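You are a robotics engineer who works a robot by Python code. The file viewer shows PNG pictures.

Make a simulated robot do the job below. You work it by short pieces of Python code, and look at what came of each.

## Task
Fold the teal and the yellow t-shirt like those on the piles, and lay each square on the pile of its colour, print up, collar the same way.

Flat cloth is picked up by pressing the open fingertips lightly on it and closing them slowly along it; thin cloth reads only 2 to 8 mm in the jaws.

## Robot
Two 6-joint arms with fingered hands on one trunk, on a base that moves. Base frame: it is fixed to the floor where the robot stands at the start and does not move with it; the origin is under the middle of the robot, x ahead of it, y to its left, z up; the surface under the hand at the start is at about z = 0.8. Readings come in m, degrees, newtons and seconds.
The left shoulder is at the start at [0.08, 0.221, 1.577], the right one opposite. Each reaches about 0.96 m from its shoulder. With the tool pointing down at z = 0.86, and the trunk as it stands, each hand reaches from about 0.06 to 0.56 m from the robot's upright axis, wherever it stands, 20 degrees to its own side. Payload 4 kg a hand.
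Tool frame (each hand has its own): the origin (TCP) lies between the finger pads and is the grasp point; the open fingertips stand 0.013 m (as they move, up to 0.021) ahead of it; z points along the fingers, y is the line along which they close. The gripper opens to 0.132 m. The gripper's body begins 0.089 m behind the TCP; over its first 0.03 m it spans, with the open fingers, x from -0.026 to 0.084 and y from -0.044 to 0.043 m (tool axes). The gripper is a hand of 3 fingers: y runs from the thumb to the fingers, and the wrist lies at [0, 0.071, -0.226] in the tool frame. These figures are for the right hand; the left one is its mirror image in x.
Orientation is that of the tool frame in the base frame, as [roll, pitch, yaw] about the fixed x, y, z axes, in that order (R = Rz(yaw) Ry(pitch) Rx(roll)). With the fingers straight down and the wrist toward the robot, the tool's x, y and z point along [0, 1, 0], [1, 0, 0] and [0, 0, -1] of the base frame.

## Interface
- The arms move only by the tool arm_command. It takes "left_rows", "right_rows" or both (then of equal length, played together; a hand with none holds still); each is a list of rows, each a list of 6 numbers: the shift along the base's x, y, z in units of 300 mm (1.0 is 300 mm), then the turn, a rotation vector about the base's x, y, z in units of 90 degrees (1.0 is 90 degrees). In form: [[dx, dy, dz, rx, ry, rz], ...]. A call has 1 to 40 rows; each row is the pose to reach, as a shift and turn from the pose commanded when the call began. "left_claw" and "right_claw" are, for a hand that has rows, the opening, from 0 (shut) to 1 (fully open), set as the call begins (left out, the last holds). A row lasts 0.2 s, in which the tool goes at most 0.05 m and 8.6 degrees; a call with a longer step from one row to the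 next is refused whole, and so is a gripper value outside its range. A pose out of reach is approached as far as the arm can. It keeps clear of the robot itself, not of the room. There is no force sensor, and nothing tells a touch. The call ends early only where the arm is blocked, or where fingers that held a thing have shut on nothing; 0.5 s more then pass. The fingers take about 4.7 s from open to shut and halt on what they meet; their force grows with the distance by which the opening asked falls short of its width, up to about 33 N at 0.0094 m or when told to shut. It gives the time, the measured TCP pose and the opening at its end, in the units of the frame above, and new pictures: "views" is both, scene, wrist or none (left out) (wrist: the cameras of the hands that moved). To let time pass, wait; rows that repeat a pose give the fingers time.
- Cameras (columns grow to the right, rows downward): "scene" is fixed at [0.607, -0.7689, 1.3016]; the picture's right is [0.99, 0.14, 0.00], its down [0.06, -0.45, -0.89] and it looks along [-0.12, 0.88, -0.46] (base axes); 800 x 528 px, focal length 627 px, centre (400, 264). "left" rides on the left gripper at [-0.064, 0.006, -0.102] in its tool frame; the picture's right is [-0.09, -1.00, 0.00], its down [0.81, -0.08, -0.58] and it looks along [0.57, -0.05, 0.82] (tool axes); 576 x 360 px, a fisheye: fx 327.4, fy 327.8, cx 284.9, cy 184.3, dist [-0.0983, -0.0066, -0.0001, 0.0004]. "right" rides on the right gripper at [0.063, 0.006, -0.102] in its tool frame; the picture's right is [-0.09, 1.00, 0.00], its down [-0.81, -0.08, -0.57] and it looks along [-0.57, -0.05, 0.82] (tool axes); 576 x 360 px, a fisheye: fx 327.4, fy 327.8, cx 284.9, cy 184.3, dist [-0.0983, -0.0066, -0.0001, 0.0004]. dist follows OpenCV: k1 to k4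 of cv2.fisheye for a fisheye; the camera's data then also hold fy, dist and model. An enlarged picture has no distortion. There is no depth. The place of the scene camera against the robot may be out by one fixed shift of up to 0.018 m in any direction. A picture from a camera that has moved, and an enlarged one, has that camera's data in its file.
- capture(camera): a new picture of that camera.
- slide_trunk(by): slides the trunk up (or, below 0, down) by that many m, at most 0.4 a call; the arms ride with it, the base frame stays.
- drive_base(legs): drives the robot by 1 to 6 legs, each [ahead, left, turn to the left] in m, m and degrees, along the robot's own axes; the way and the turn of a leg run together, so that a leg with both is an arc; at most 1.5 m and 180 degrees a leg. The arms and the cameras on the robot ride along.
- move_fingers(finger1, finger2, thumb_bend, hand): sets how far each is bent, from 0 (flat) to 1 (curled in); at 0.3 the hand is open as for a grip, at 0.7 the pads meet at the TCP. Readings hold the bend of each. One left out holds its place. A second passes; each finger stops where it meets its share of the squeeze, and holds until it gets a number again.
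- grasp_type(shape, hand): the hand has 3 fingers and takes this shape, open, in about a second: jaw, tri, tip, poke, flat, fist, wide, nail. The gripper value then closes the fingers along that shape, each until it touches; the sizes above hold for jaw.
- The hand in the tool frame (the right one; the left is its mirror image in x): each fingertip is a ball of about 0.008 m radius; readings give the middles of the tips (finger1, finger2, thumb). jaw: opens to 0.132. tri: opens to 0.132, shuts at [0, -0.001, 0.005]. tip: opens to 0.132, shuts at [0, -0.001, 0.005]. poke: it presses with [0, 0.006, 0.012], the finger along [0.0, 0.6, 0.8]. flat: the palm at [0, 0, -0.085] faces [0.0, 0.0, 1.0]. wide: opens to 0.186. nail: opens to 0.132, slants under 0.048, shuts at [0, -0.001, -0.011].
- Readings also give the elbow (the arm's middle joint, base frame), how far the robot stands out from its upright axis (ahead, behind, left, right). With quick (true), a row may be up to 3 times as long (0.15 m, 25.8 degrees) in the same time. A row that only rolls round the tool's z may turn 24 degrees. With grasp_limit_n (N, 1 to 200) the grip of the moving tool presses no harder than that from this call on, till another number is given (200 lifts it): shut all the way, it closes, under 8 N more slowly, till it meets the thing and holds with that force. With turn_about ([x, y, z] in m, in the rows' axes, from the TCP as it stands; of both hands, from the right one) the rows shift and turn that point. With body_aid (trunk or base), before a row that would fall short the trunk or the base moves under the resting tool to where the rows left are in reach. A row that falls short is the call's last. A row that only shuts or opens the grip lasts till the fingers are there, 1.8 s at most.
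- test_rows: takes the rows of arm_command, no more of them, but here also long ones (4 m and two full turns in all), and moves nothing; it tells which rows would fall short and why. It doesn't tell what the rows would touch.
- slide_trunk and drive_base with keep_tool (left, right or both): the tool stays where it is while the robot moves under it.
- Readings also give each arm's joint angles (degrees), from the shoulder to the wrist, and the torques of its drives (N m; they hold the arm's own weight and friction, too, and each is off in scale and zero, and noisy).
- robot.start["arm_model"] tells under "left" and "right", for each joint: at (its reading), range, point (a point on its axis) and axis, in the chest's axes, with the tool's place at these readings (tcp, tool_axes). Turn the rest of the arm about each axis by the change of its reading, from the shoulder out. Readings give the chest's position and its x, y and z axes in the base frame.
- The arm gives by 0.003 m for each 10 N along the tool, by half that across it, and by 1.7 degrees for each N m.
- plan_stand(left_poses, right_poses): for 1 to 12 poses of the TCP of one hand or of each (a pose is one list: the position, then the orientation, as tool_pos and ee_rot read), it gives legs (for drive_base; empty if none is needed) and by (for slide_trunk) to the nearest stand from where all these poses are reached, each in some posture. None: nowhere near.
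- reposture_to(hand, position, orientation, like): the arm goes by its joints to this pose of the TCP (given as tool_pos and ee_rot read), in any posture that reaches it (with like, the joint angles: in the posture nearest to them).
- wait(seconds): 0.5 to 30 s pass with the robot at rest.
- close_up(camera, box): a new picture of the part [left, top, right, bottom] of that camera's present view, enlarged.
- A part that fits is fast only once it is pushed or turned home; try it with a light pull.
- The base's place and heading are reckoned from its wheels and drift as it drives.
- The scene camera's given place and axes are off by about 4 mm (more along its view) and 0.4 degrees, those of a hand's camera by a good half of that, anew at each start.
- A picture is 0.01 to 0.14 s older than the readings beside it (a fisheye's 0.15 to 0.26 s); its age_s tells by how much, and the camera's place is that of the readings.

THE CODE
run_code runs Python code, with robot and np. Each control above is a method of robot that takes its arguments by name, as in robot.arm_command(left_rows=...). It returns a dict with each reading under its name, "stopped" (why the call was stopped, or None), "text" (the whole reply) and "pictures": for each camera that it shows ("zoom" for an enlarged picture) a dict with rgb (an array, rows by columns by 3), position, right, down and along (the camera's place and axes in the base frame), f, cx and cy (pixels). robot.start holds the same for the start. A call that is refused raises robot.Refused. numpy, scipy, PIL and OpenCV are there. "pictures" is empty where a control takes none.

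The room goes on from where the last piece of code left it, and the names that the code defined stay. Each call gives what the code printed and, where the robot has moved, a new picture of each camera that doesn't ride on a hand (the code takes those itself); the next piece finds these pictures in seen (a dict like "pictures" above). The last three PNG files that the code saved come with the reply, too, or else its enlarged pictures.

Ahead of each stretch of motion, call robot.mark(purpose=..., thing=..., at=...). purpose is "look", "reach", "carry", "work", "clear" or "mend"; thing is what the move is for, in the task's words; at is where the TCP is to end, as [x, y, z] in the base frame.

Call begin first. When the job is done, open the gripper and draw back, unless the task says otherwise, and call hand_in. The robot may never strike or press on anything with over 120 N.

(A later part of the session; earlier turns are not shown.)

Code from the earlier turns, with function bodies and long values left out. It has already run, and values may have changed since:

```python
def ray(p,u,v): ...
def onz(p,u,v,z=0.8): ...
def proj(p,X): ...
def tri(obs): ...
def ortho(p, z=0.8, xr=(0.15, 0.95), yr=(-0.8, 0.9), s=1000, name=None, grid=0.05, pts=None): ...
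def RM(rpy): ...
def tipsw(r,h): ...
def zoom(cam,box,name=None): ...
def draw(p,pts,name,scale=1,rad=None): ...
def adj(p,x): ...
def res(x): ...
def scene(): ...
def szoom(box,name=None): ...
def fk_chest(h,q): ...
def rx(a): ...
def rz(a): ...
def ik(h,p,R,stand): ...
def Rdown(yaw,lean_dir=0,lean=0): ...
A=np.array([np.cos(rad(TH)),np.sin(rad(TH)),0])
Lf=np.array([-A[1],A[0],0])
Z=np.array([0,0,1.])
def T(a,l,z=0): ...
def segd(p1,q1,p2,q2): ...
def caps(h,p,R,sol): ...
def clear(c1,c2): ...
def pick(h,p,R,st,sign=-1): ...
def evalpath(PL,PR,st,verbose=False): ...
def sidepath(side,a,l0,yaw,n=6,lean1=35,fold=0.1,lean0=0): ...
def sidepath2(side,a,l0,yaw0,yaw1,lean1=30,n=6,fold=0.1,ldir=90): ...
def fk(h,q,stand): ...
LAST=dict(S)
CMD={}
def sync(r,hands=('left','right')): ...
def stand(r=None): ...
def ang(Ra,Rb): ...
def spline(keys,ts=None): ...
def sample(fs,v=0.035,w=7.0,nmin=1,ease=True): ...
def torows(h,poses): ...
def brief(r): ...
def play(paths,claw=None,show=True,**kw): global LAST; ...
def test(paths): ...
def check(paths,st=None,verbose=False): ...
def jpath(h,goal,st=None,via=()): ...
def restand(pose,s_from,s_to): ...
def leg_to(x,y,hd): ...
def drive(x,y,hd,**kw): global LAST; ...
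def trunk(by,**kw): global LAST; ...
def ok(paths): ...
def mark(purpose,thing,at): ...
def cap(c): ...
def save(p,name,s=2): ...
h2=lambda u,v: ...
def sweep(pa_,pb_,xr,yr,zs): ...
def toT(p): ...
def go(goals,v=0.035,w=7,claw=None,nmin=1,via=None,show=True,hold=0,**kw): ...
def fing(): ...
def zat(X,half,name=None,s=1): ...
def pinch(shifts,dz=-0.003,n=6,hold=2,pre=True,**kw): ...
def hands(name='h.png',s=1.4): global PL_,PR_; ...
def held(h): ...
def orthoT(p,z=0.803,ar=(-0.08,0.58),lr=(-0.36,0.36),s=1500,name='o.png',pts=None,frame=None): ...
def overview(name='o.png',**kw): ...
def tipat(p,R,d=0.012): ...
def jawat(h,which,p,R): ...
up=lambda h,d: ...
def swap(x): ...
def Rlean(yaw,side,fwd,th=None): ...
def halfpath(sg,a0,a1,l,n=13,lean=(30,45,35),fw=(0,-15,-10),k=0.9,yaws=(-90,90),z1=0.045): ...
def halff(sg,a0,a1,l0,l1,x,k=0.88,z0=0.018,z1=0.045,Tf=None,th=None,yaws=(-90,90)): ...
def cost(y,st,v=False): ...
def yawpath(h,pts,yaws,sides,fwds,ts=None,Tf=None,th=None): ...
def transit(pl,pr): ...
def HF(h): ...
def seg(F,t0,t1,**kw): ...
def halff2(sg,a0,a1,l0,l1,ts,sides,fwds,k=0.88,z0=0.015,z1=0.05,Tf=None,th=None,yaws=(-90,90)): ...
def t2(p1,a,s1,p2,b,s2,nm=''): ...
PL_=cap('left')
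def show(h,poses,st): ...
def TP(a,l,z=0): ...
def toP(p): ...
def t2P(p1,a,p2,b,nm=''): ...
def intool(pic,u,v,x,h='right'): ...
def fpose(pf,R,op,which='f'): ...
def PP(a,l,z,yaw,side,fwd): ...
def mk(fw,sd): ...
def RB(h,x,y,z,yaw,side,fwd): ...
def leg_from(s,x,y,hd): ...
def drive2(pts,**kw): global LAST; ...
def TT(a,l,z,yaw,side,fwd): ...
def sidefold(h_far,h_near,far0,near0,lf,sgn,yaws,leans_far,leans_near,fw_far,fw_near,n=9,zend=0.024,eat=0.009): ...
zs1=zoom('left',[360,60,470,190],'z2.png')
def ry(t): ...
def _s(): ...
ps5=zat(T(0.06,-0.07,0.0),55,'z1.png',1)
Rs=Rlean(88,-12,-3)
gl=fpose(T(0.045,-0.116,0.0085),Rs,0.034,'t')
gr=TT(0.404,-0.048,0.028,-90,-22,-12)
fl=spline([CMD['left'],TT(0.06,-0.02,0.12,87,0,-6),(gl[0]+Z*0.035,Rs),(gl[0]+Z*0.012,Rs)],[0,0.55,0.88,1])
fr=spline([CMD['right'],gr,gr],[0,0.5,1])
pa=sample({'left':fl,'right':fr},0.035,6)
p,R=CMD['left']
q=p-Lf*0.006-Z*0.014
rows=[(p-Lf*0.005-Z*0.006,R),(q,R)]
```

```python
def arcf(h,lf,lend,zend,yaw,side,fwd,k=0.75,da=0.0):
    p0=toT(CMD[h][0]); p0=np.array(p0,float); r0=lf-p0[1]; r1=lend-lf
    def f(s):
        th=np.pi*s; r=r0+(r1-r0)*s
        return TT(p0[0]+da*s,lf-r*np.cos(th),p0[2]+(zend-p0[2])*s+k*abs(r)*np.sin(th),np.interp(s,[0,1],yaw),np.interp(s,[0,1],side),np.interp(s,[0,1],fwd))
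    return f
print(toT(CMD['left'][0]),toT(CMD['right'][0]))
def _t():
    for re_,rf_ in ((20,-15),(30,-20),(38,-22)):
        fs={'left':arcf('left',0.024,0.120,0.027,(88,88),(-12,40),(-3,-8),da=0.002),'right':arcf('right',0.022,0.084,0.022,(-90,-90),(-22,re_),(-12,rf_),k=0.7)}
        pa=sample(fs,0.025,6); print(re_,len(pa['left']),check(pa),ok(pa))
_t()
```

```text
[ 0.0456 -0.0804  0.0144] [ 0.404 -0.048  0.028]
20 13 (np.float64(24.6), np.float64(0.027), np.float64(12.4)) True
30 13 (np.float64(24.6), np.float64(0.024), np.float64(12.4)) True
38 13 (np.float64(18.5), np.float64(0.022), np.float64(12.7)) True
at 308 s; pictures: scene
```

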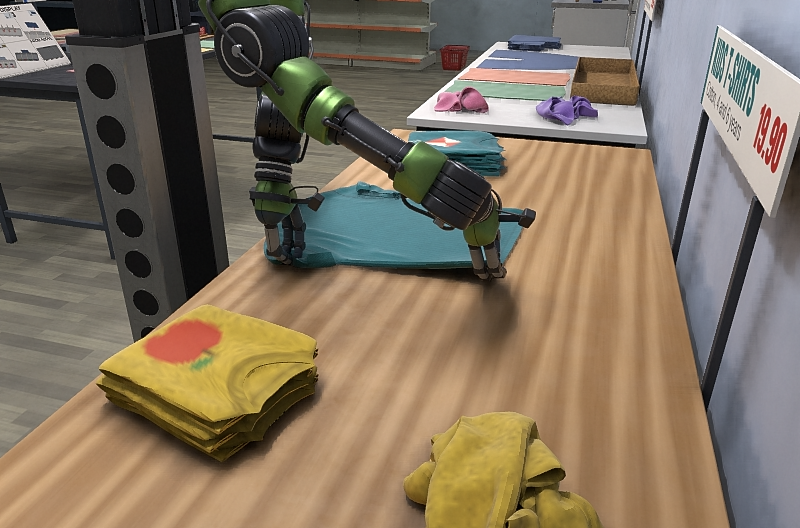

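```python
fs={'left':arcf('left',0.024,0.120,0.029,(88,88),(-12,40),(-3,-8),da=0.002),'right':arcf('right',0.022,0.084,0.025,(-90,-90),(-22,34),(-12,-20),k=0.7)}
pa=sample(fs,0.025,6); assert ok(pa)
mark('work','teal t-shirt: fold the right side in',pa['left'][-1][0])
play(pa); print(held('left'),held('right'))
hands(); ps5=zat(T(0.17,0.05,0.0),170,'z1.png',1)
o=orthoT(ps5,z=0.804,ar=(-0.1,0.46),lr=(-0.12,0.36),s=1600,name='o1.png')
```

```text
t 311.4 stopped None base [0.0564, 0.4145, -7.9] chest z 1.4993
  left [0.3208, 0.3961, 0.83] [-140.1, 8.2, 173.1] w 0.0 err mm [0.4, 0.3, 1.0] 0.5 q [-1.1, -25.6, 0.0, 88.8, 82.6, -82.4, 55.7]
  right [0.6681, 0.3092, 0.8261] [144.8, -18.7, -2.4] w 0.0 err mm [0.3, 0.4, 1.1] 0.2 q [-30.1, 30.8, 0.0, 38.6, -4.3, -50.3, 115.9]
0.0118 0.0097
at 312 s; pictures: scene, h.png, z1.png, o1.png
```

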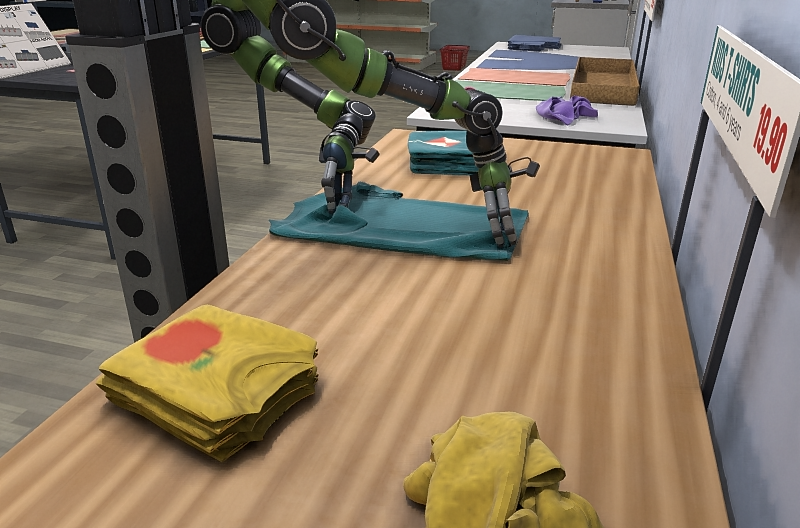

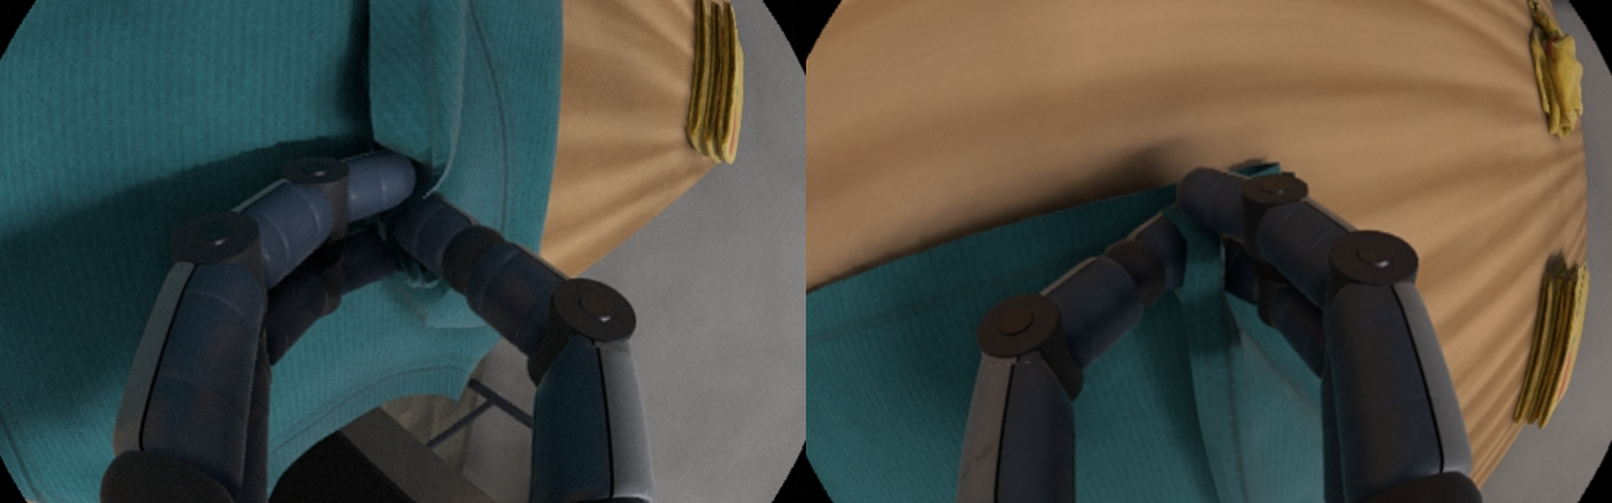

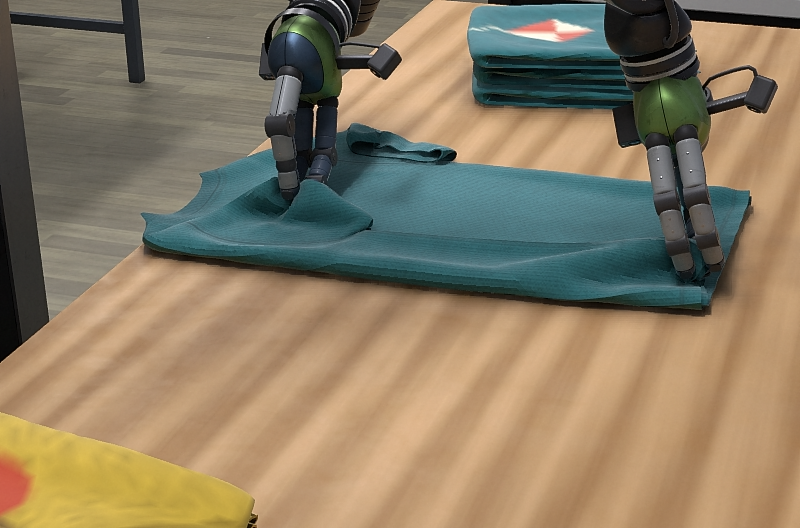

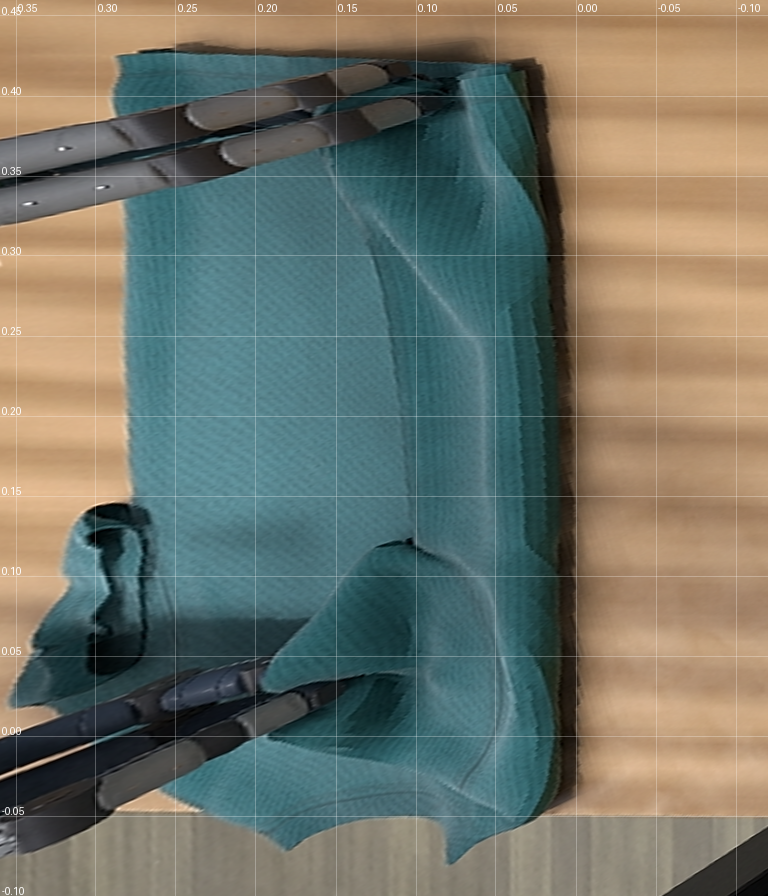

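```python
def _t():
    pl,Rl=CMD['left']; pr,Rr=CMD['right']
    rel={'left':[(pl+Lf*0.004*i+Z*0.0015*i*i,Rl) for i in (1,2,3)],'right':[(pr+Lf*0.002*i+Z*0.0015*i*i,Rr) for i in (1,2,3)]}
    a=rel['left'][-1][0]; b=rel['right'][-1][0]
    fl=yawpath('left',[a,a+Lf*0.025+Z*0.04,T(0.14,0.25,0.15),T(0.30,0.29,0.15),T(0.385,0.278,0.075)],[88,88,90,90,90],[40,36,24,14,8],[-8,-10,-14,-14,-10],ts=[0,0.12,0.4,0.7,1])
    fr=yawpath('right',[b,b+Lf*0.015+Z*0.04,T(0.28,0.06,0.16),T(0.12,0.12,0.16),T(0.06,0.27,0.11)],[-90,-90,-90,-88,-88],[34,28,-4,-10,0],[-20,-20,-14,-8,-6],ts=[0,0.12,0.42,0.7,1])
    pa=sample({'left':fl,'right':fr},0.04,7)
    return {h:rel[h]+pa[h] for h in pa}
pa=_t(); print(len(pa['left']),check(pa)); assert ok(pa)
mark('reach','teal t-shirt: left sleeve and hem corner',pa['right'][-1][0])
play(pa,claw={'left':0.032,'right':0.034})
hands(); ps5=zat(T(0.17,0.12,0.0),170,'z1.png',1)
o=orthoT(PR_,z=0.81,ar=(-0.1,0.16),lr=(-0.02,0.42),s=2000,name='o1.png')
```

```text
19 (np.float64(13.4), np.float64(0.009), np.float64(13.5))
left hand would fall short: row 6, 7, 8, 9, 10, 11, 12 (row 6: the arm would meet the robot's body; short by 0.017 m and 2.0 degrees; another posture of the arm reaches the last pose; with body_aid the robot looks for a place from which the rows are in reach)
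left fingertips at the last pose, as now bent (base frame): [[0.69, 0.505, 0.872], [0.667, 0.509, 0.868], [0.677, 0.496, 0.873]]
right fingertips at the last pose, as now bent (base frame): [[0.366, 0.538, 0.908], [0.342, 0.538, 0.904], [0.355, 0.548, 0.907]]
Traceback (most recent call last):
  File "code157", line 9, in <module>
    pa=_t(); print(len(pa['left']),check(pa)); assert ok(pa)
                                                      ~~^^^^
AssertionError
at 312 s; pictures: scene
```

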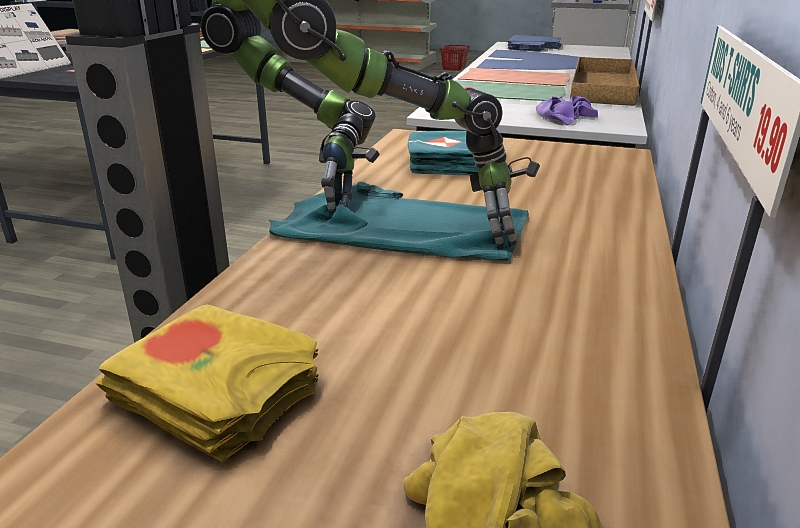

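```python
def _t():
    pl,Rl=CMD['left']; pr,Rr=CMD['right']
    rel={'left':[(pl+Lf*0.004*i+Z*0.0015*i*i,Rlean(88,40-2*i,-8)) for i in (1,2,3)],'right':[(pr+Lf*0.002*i+Z*0.0015*i*i,Rr) for i in (1,2,3)]}
    a=rel['left'][-1][0]; b=rel['right'][-1][0]
    fl=yawpath('left',[a,a+Lf*0.01+Z*0.04+A*0.01,T(0.17,0.22,0.13),T(0.32,0.29,0.125),T(0.385,0.278,0.06)],[88,88,90,90,90],[34,24,12,14,12],[-8,-10,-12,-12,-9],ts=[0,0.12,0.42,0.72,1])
    fr=yawpath('right',[b,b+Lf*0.012+Z*0.04,T(0.28,0.04,0.14),T(0.12,0.11,0.13),T(0.06,0.285,0.075)],[-90,-90,-90,-88,-88],[34,26,-6,-10,2],[-20,-20,-14,-8,-6],ts=[0,0.12,0.42,0.7,1])
    pa=sample({'left':fl,'right':fr},0.04,7)
    return {h:rel[h]+pa[h] for h in pa}
pa=_t(); print(len(pa['left']),check(pa)); assert ok(pa)
mark('reach','teal t-shirt: left sleeve and hem corner',pa['right'][-1][0])
play(pa,claw={'left':0.032,'right':0.034})
hands(); ps5=zat(T(0.17,0.12,0.0),170,'z1.png',1)
o=orthoT(PR_,z=0.81,ar=(-0.1,0.16),lr=(-0.02,0.42),s=2000,name='o1.png')
```

```text
20 (np.float64(19.9), np.float64(0.016), np.float64(11.8))
t 316.4 stopped None base [0.0564, 0.4144, -7.9] chest z 1.4993
  left [0.6768, 0.5029, 0.8609] [-168.0, 8.8, 172.8] w 0.0338 err mm [-0.2, -0.6, 0.9] 0.2 q [8.1, 19.5, 0.0, 61.2, 52.9, -84.8, 71.0]
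  right [0.3561, 0.5574, 0.876] [177.7, -6.0, -6.3] w 0.035 err mm [-0.3, 0.1, 1.0] 0.2 q [-63.3, 0.4, 0.0, 92.5, 14.8, -57.4, 145.5]
at 316 s; pictures: scene, h.png, z1.png, o1.png
```

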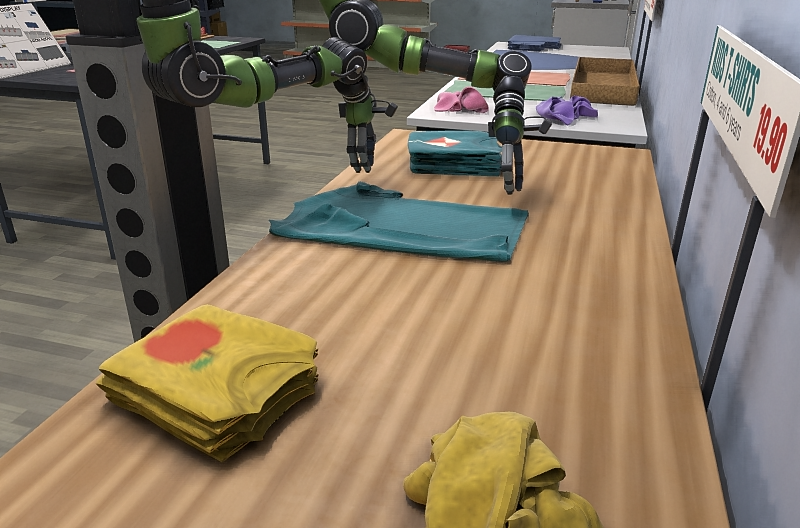

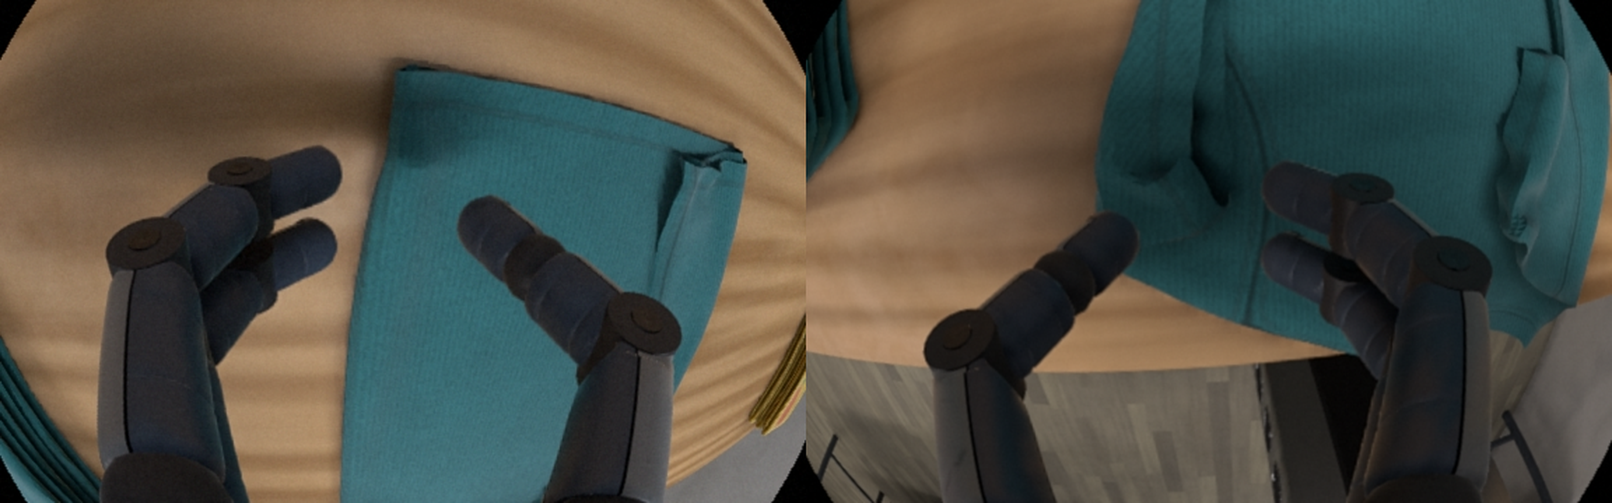

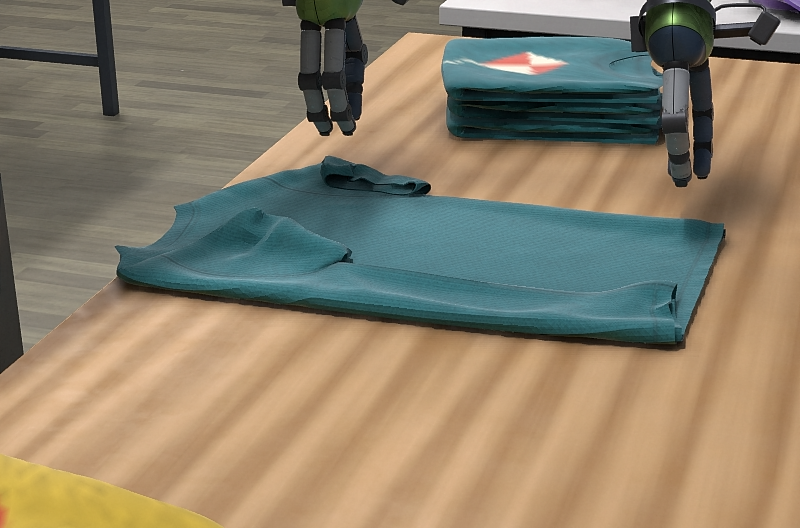

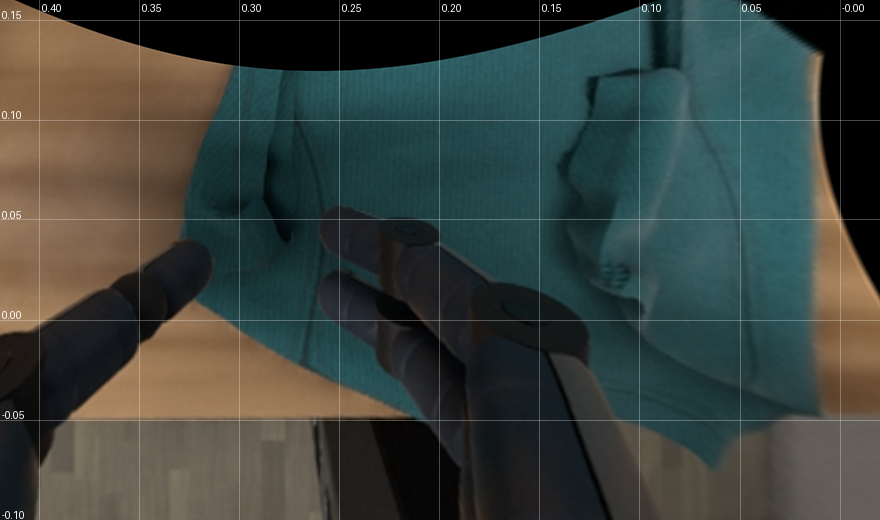

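```python
for nm,uv in (('corner',(396,70)),('side',(386,170)),('side2',(352,310)),('side3',(342,490)),('hem mid',(600,100)),('R fold corner',(745,158))):
    print(nm,np.round(toT(onz(PL_,uv[0]/1.4,uv[1]/1.4,0.805)),3))
for nm,uv in (('sleeve fold',(1097,170)),('fold2',(1105,110)),('cuff corner',(1225,203))):
    print(nm,np.round(toT(onz(PR_,(uv[0]-806)/1.4,uv[1]/1.4,0.81)),3))
o=orthoT(PL_,z=0.806,ar=(0.22,0.46),lr=(-0.02,0.34),s=2400,name='o1.png')
```

```text
corner [0.425 0.269 0.005]
side [0.386 0.27  0.005]
side2 [0.325 0.281 0.005]
side3 [0.185 0.286 0.005]
hem mid [0.425 0.176 0.005]
R fold corner [0.416 0.028 0.005]
sleeve fold [0.059 0.327 0.01 ]
fold2 [0.084 0.321 0.01 ]
cuff corner [0.04  0.276 0.01 ]
at 316 s; pictures: o1.png
```

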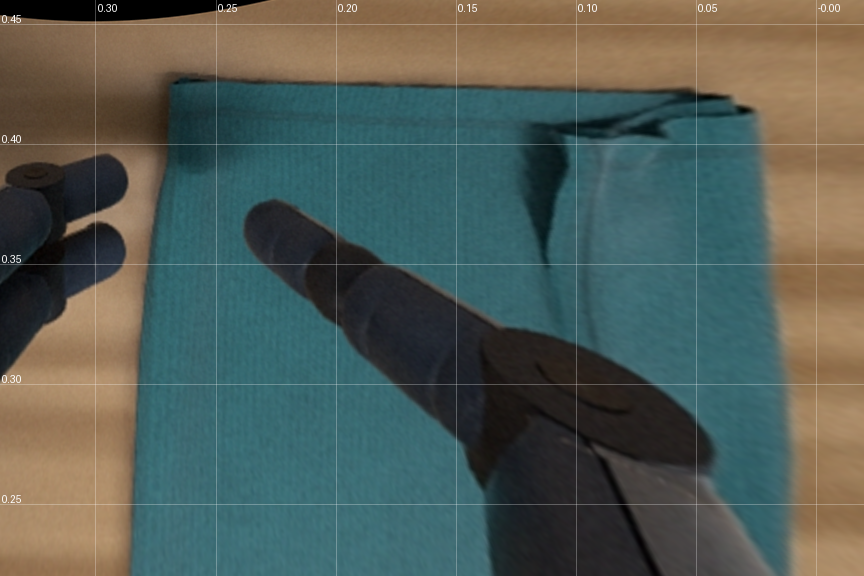

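```python
gl=TT(0.405,0.260,0.0135,90,3,-6); gr=TT(0.055,0.28,0.055,-88,0,-4)
print(evalpath([gl],[gr],stand()))
go({'left':gl,'right':gr},v=0.018,claw={'left':0.032})
print([np.round(toT(x),4) for x in tipsw(LAST,'left')])
pinch({'left':-Lf*0.017},dz=-0.0012,n=6,hold=2)
print(held('left'),LAST['left_bend']); hands()
```

```text
(np.float64(29.9), np.float64(0.044), 0)
t 317.8 stopped None base [0.0564, 0.4145, -7.9] chest z 1.4995
  left [0.6949, 0.4831, 0.8163] [-177.3, 5.8, 172.3] w 0.0338 err mm [0.7, 0.3, 2.8] 0.6 q [1.9, 27.8, 0.0, 43.2, 45.2, -73.1, 71.4]
  right [0.3503, 0.5532, 0.8563] [179.8, -4.0, -6.4] w 0.035 err mm [-0.5, 0.1, 1.3] 0.1 q [-61.8, -0.9, 0.0, 90.2, 19.6, -53.7, 142.3]
[array([0.4189, 0.2843, 0.0122]), array([0.3938, 0.2845, 0.009 ]), array([0.4065, 0.2343, 0.0137])]
t 320.0 stopped None base [0.0564, 0.4144, -7.9] chest z 1.4993
  left [0.694, 0.4658, 0.8151] [-177.3, 5.9, 172.3] w 0.0023 err mm [2.2, -0.2, 2.8] 0.6 q [0.0, 27.9, 0.0, 42.8, 45.6, -71.6, 72.3]
  right [0.351, 0.5533, 0.8565] [179.8, -3.9, -6.5] w 0.035 err mm [0.2, 0.2, 1.5] 0.2 q [-61.8, -0.8, 0.0, 90.2, 19.6, -53.7, 142.3]
0.0125 [0.7, 0.7, 0.72]
at 320 s; pictures: scene, h.png
```

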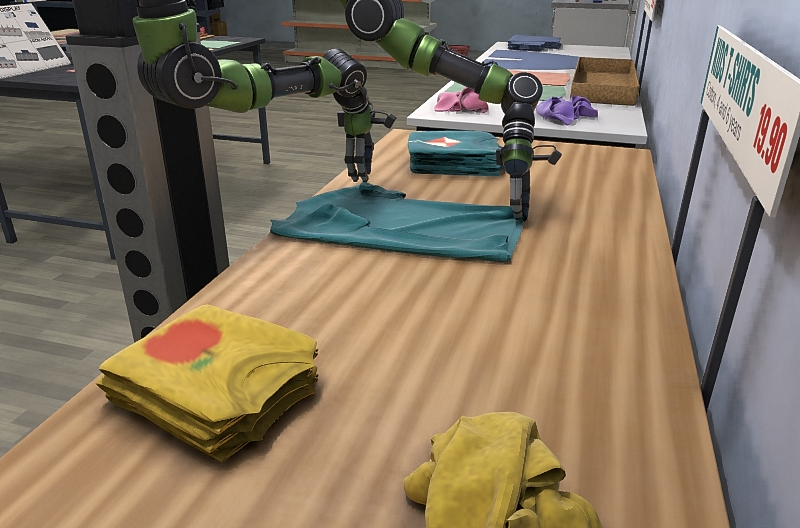

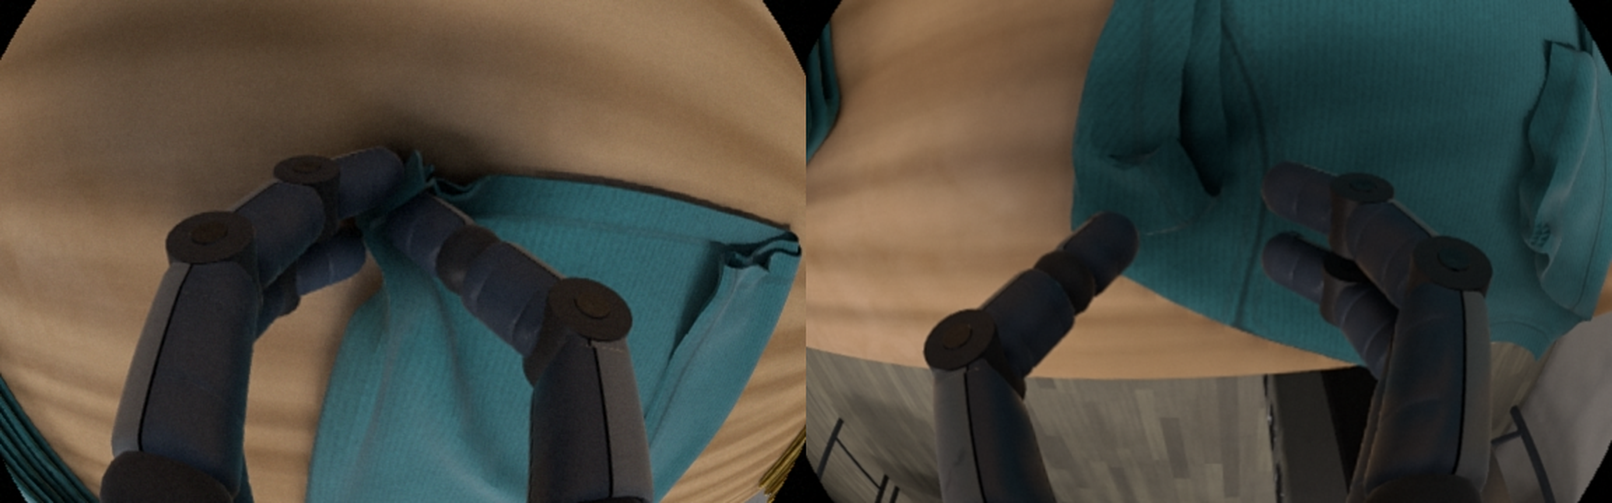

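```python
Rs=Rlean(-88,12,-2)
gr=fpose(T(0.052,0.3435,0.0085),Rs,0.034,'t'); gl=TT(0.405,0.254,0.027,90,22,-10)
fr=spline([CMD['right'],(gr[0]+Z*0.025,Rs),(gr[0]-Z*0.0015,Rs)],[0,0.65,1]); fl=spline([CMD['left'],gl,gl],[0,0.6,1])
pa=sample({'left':fl,'right':fr},0.018,5); print(len(pa['left']),check(pa)); assert ok(pa)
play(pa)
print([np.round(toT(x),4) for x in tipsw(LAST,'right')]); hands('h0.png')
pinch({'right':-Lf*0.017},dz=-0.0015,n=6,hold=2)
print(held('left'),held('right'),LAST['right_bend']); hands()
```

```text
7 (np.float64(18.5), np.float64(0.014), np.float64(5.8))
t 322.2 stopped None base [0.0564, 0.4145, -7.9] chest z 1.4995
  left [0.694, 0.4767, 0.8279] [-157.7, 9.5, 173.7] w 0.0004 err mm [0.6, -0.1, 0.9] 0.3 q [8.9, 30.9, 0.0, 32.1, 64.5, -79.9, 53.9]
  right [0.3539, 0.5931, 0.8194] [167.8, -1.6, -6.0] w 0.035 err mm [-0.2, 1.2, 3.1] 0.2 q [-66.5, 13.3, 0.0, 68.2, 12.3, -56.0, 149.5]
[array([0.0658, 0.2942, 0.0217]), array([0.0416, 0.2941, 0.0199]), array([0.0513, 0.3447, 0.0099])]
t 324.3 stopped None base [0.0564, 0.4144, -7.9] chest z 1.4993
  left [0.6943, 0.4769, 0.8274] [-157.7, 9.5, 173.7] w 0.0004 err mm [0.9, 0.1, 0.4] 0.3 q [8.9, 30.9, 0.0, 32.1, 64.4, -79.9, 53.9]
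  right [0.3521, 0.5763, 0.8172] [167.7, -1.8, -5.9] w 0.0 err mm [0.5, 1.2, 2.4] 0.4 q [-65.6, 10.7, 0.0, 71.4, 12.5, -56.8, 148.8]
0.0127 0.011 [0.72, 0.71, 0.7]
at 324 s; pictures: scene, h0.png, h.png
```

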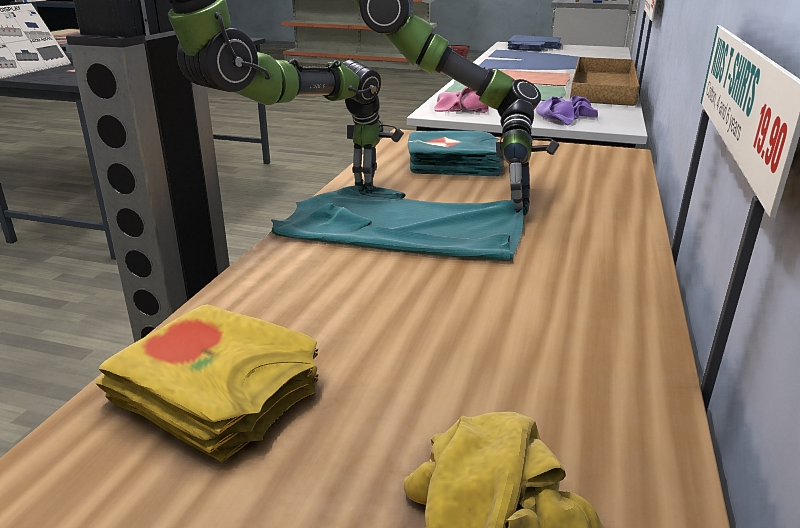

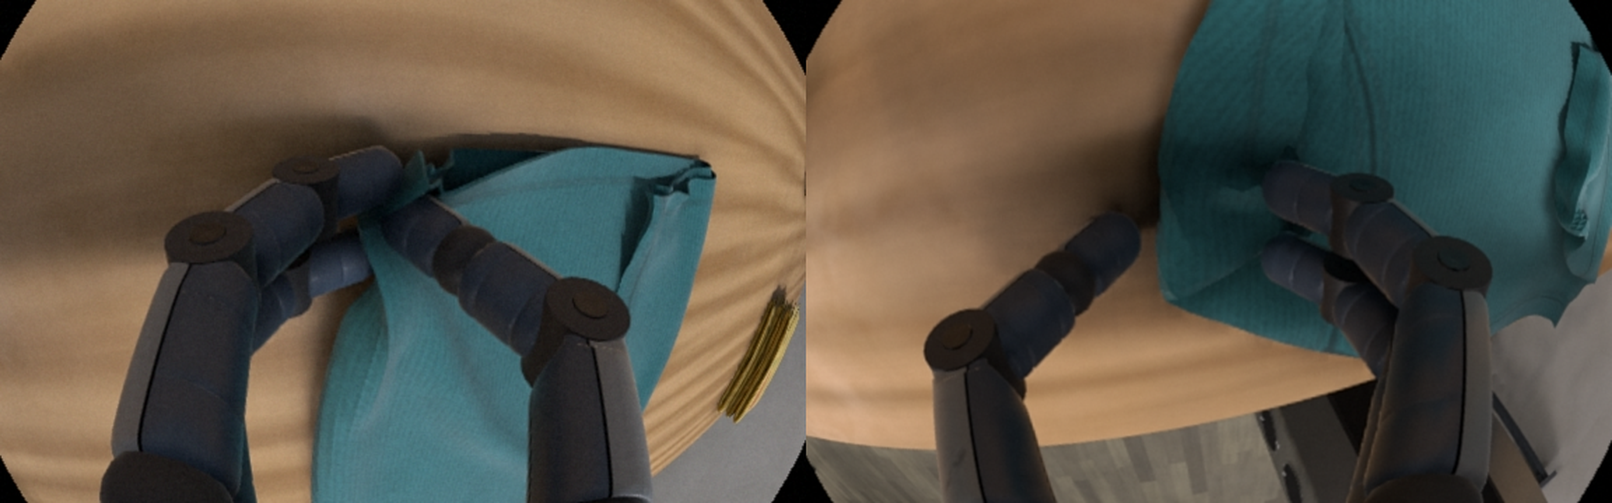

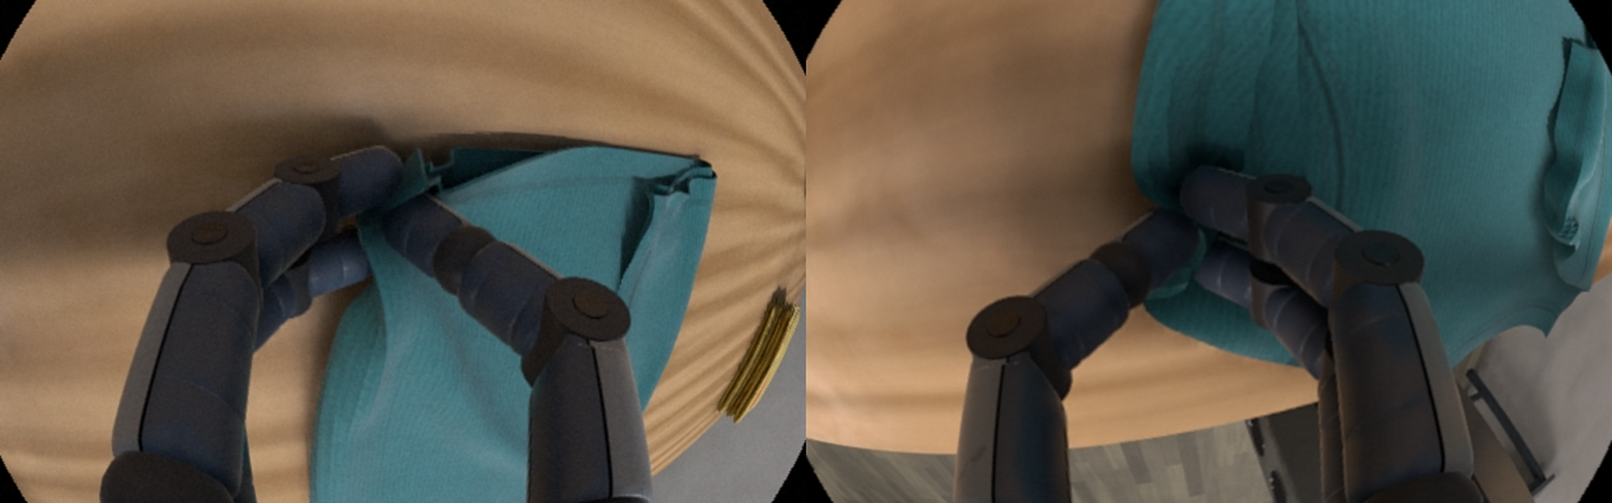

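```python
print(toT(CMD['left'][0]),toT(CMD['right'][0]))
fs={'right':arcf('right',0.208,0.118,0.044,(-88,-88),(12,-38),(-2,-8),da=0.0),'left':arcf('left',0.21,0.162,0.027,(90,90),(22,-34),(-10,-20),k=0.7)}
pa=sample(fs,0.025,6); print(len(pa['left']),check(pa)); assert ok(pa)
mark('work','teal t-shirt: fold the left side in',pa['right'][-1][0])
play(pa); print(held('left'),held('right'))
hands(); ps5=zat(T(0.17,0.12,0.0),170,'z1.png',1)
o=orthoT(PL_,z=0.808,ar=(0.22,0.46),lr=(-0.02,0.34),s=2400,name='o1.png')
```

```text
[0.405 0.254 0.027] [0.0527 0.3019 0.0148]
12 (np.float64(24.5), np.float64(0.015), np.float64(14.1))
t 328.3 stopped None base [0.0564, 0.4144, -7.9] chest z 1.4993
  left [0.68, 0.3856, 0.828] [144.5, 18.8, 165.8] w 0.0 err mm [-0.1, -0.2, 1.0] 0.2 q [-26.2, 25.5, 0.0, 47.6, -2.4, -53.7, 110.2]
  right [0.3249, 0.3933, 0.8456] [-142.4, -8.6, -9.4] w 0.0 err mm [-0.2, 0.2, 1.6] 0.4 q [-15.9, -26.4, 0.0, 93.8, 85.5, -67.7, 61.5]
0.013 0.0094
at 328 s; pictures: scene, h.png, z1.png, o1.png
```

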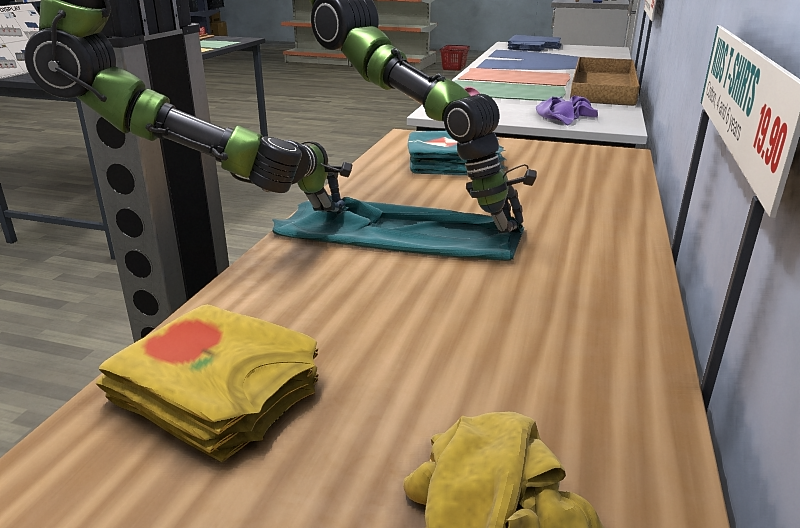

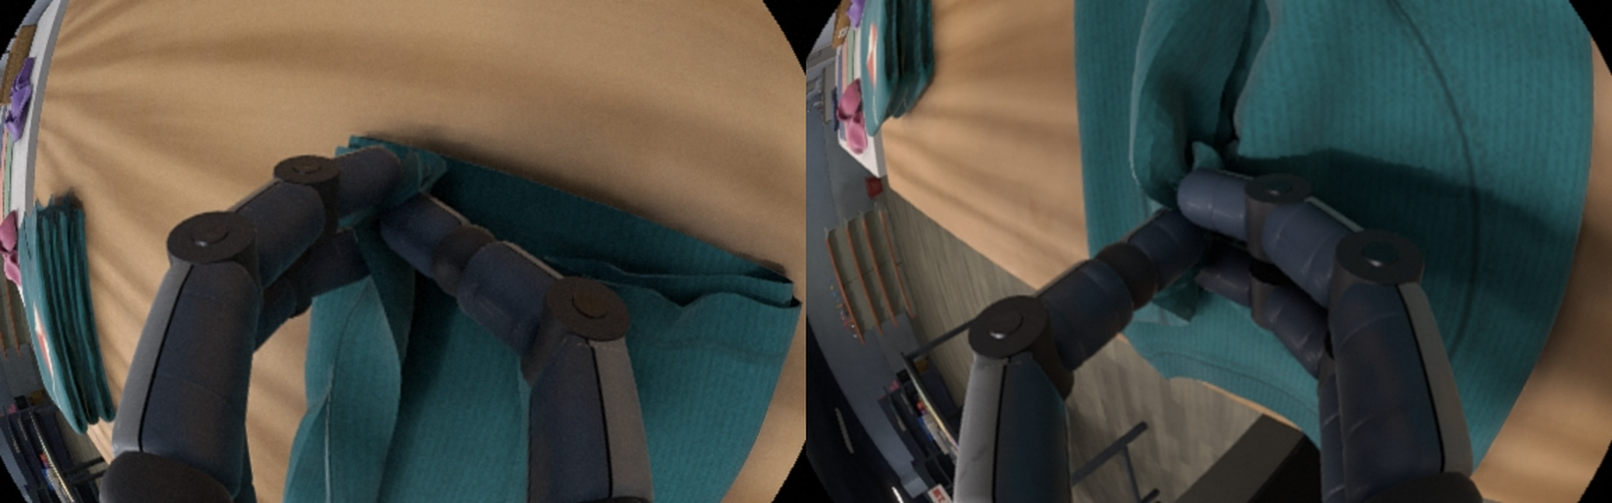

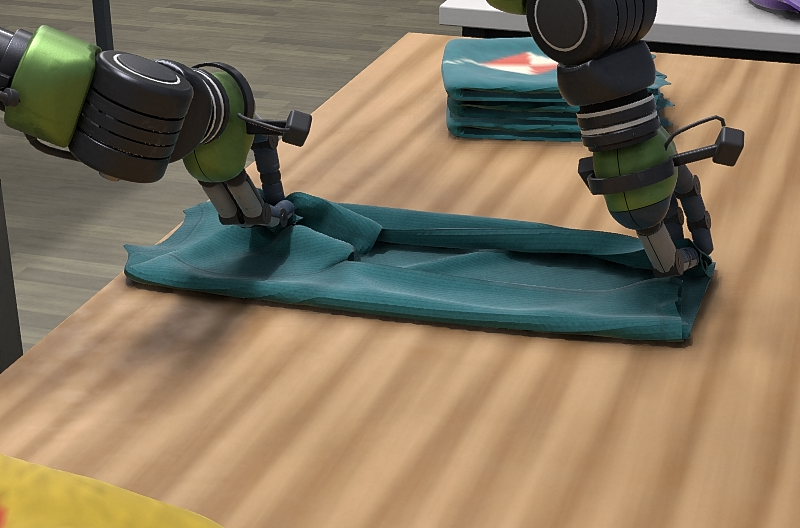

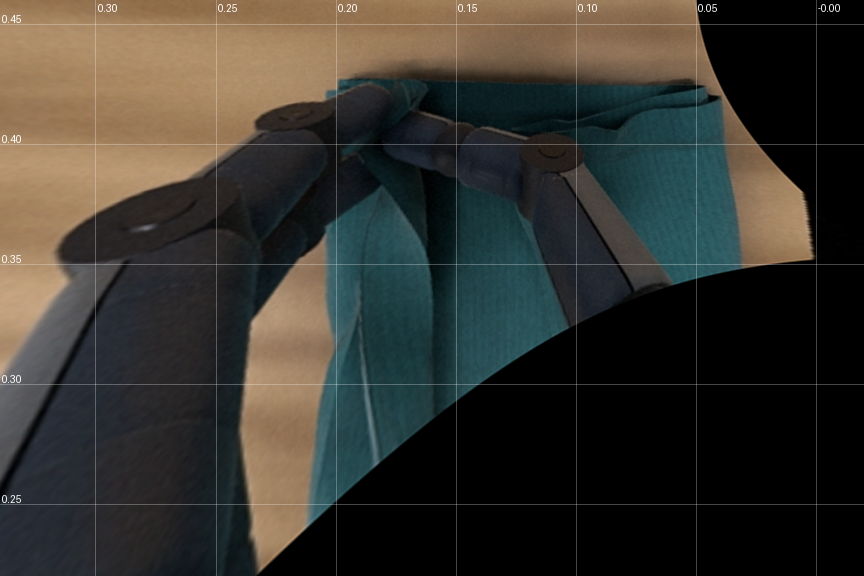

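```python
def _t():
    pl,Rl=CMD['left']; pr,Rr=CMD['right']
    rel={'right':[(pr-Lf*0.004*i+Z*0.001*i*i,Rlean(-88,-38+1.5*i,-8)) for i in (1,2,3,4)],'left':[(pl-Lf*0.005*i+Z*0.0008*i*i,Rl) for i in (1,2,3,4)]}
    a=rel['left'][-1][0]; b=rel['right'][-1][0]
    fl=yawpath('left',[a,a-Lf*0.008+Z*0.035,T(0.39,0.18,0.12),T(0.385,0.20,0.13)],[90,90,85,80],[-34,-24,2,14],[-20,-20,-16,-14],ts=[0,0.2,0.7,1])
    fr=yawpath('right',[b,b-Lf*0.008+Z*0.04+A*0.012,T(0.12,0.06,0.17),T(0.17,0.04,0.22)],[-88,-88,-86,-84],[-32,-22,-12,-10],[-8,-10,-12,-12],ts=[0,0.2,0.7,1])
    pa=sample({'left':fl,'right':fr},0.04,7)
    return {h:rel[h]+pa[h] for h in pa}
pa=_t(); print(len(pa['left']),check(pa)); assert ok(pa)
mark('reach','teal t-shirt: hem',T(0.40,0.05,0.02))
play(pa,claw={'left':0.04,'right':0.04})
hands(); ps5=zat(T(0.17,0.12,0.0),170,'z1.png',1)
o=orthoT(PR_,z=0.812,ar=(-0.1,0.28),lr=(-0.05,0.3),s=2000,name='o1.png')
```

```text
13 (np.float64(19.1), np.float64(0.102), np.float64(9.9))
t 331.4 stopped None base [0.0565, 0.4145, -7.9] chest z 1.4993
  left [0.666, 0.4264, 0.9319] [-168.3, 16.2, 163.5] w 0.0407 err mm [0.2, 0.1, 1.9] 0.2 q [-0.2, 15.5, 0.0, 78.1, 53.3, -88.9, 74.8]
  right [0.43, 0.2997, 1.0215] [-171.1, -13.0, -3.5] w 0.0407 err mm [0.1, 0.7, 1.5] 0.2 q [-11.1, -15.0, 0.0, 128.5, 47.0, -92.0, 101.9]
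at 331 s; pictures: scene, h.png, z1.png, o1.png
```

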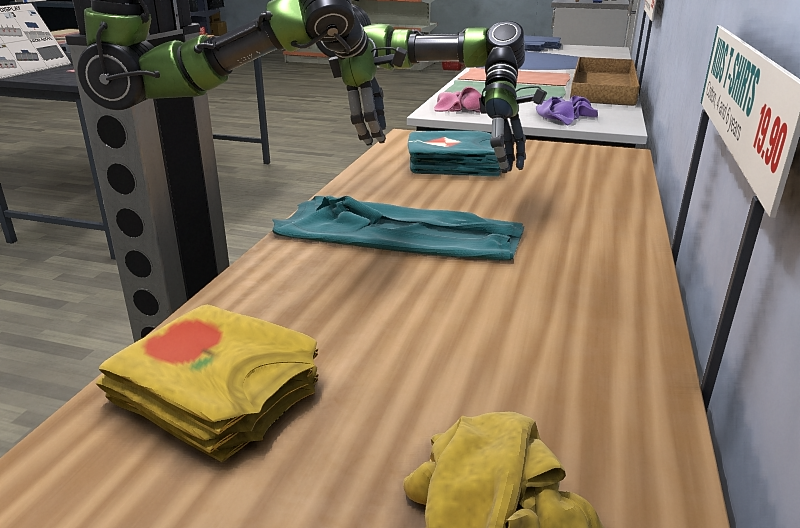

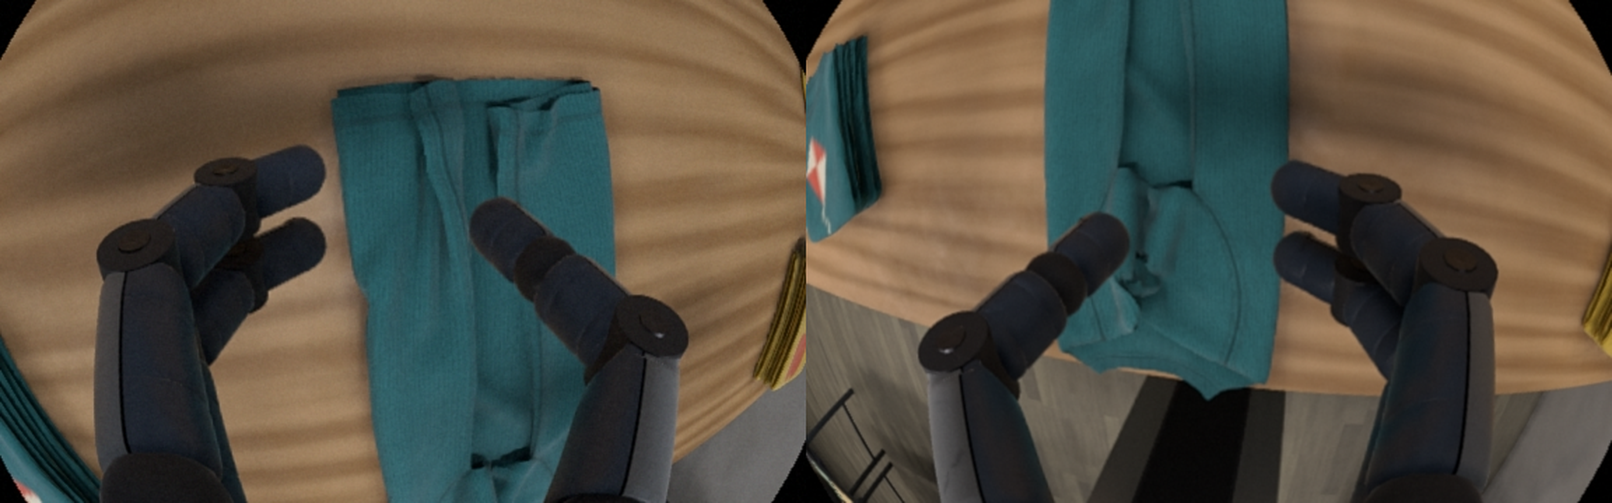

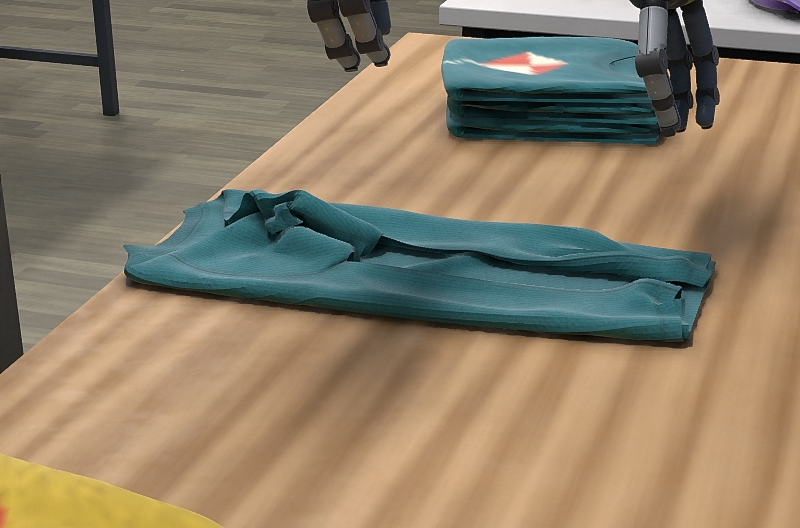

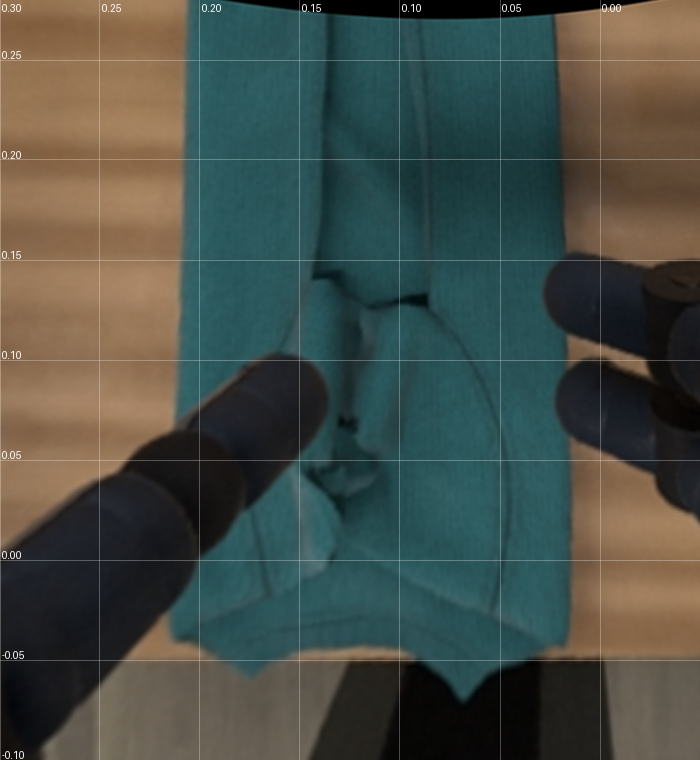

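```python
zs1=zoom('right',[180,100,310,260],'z2.png')
ps6=zat(T(0.06,0.13,0.02),50,'z1.png',1)
o=orthoT(PL_,z=0.81,ar=(0.12,0.46),lr=(-0.02,0.28),s=2400,name='o1.png')
```

```text
at 331 s; pictures: z2.png, z1.png, o1.png
```

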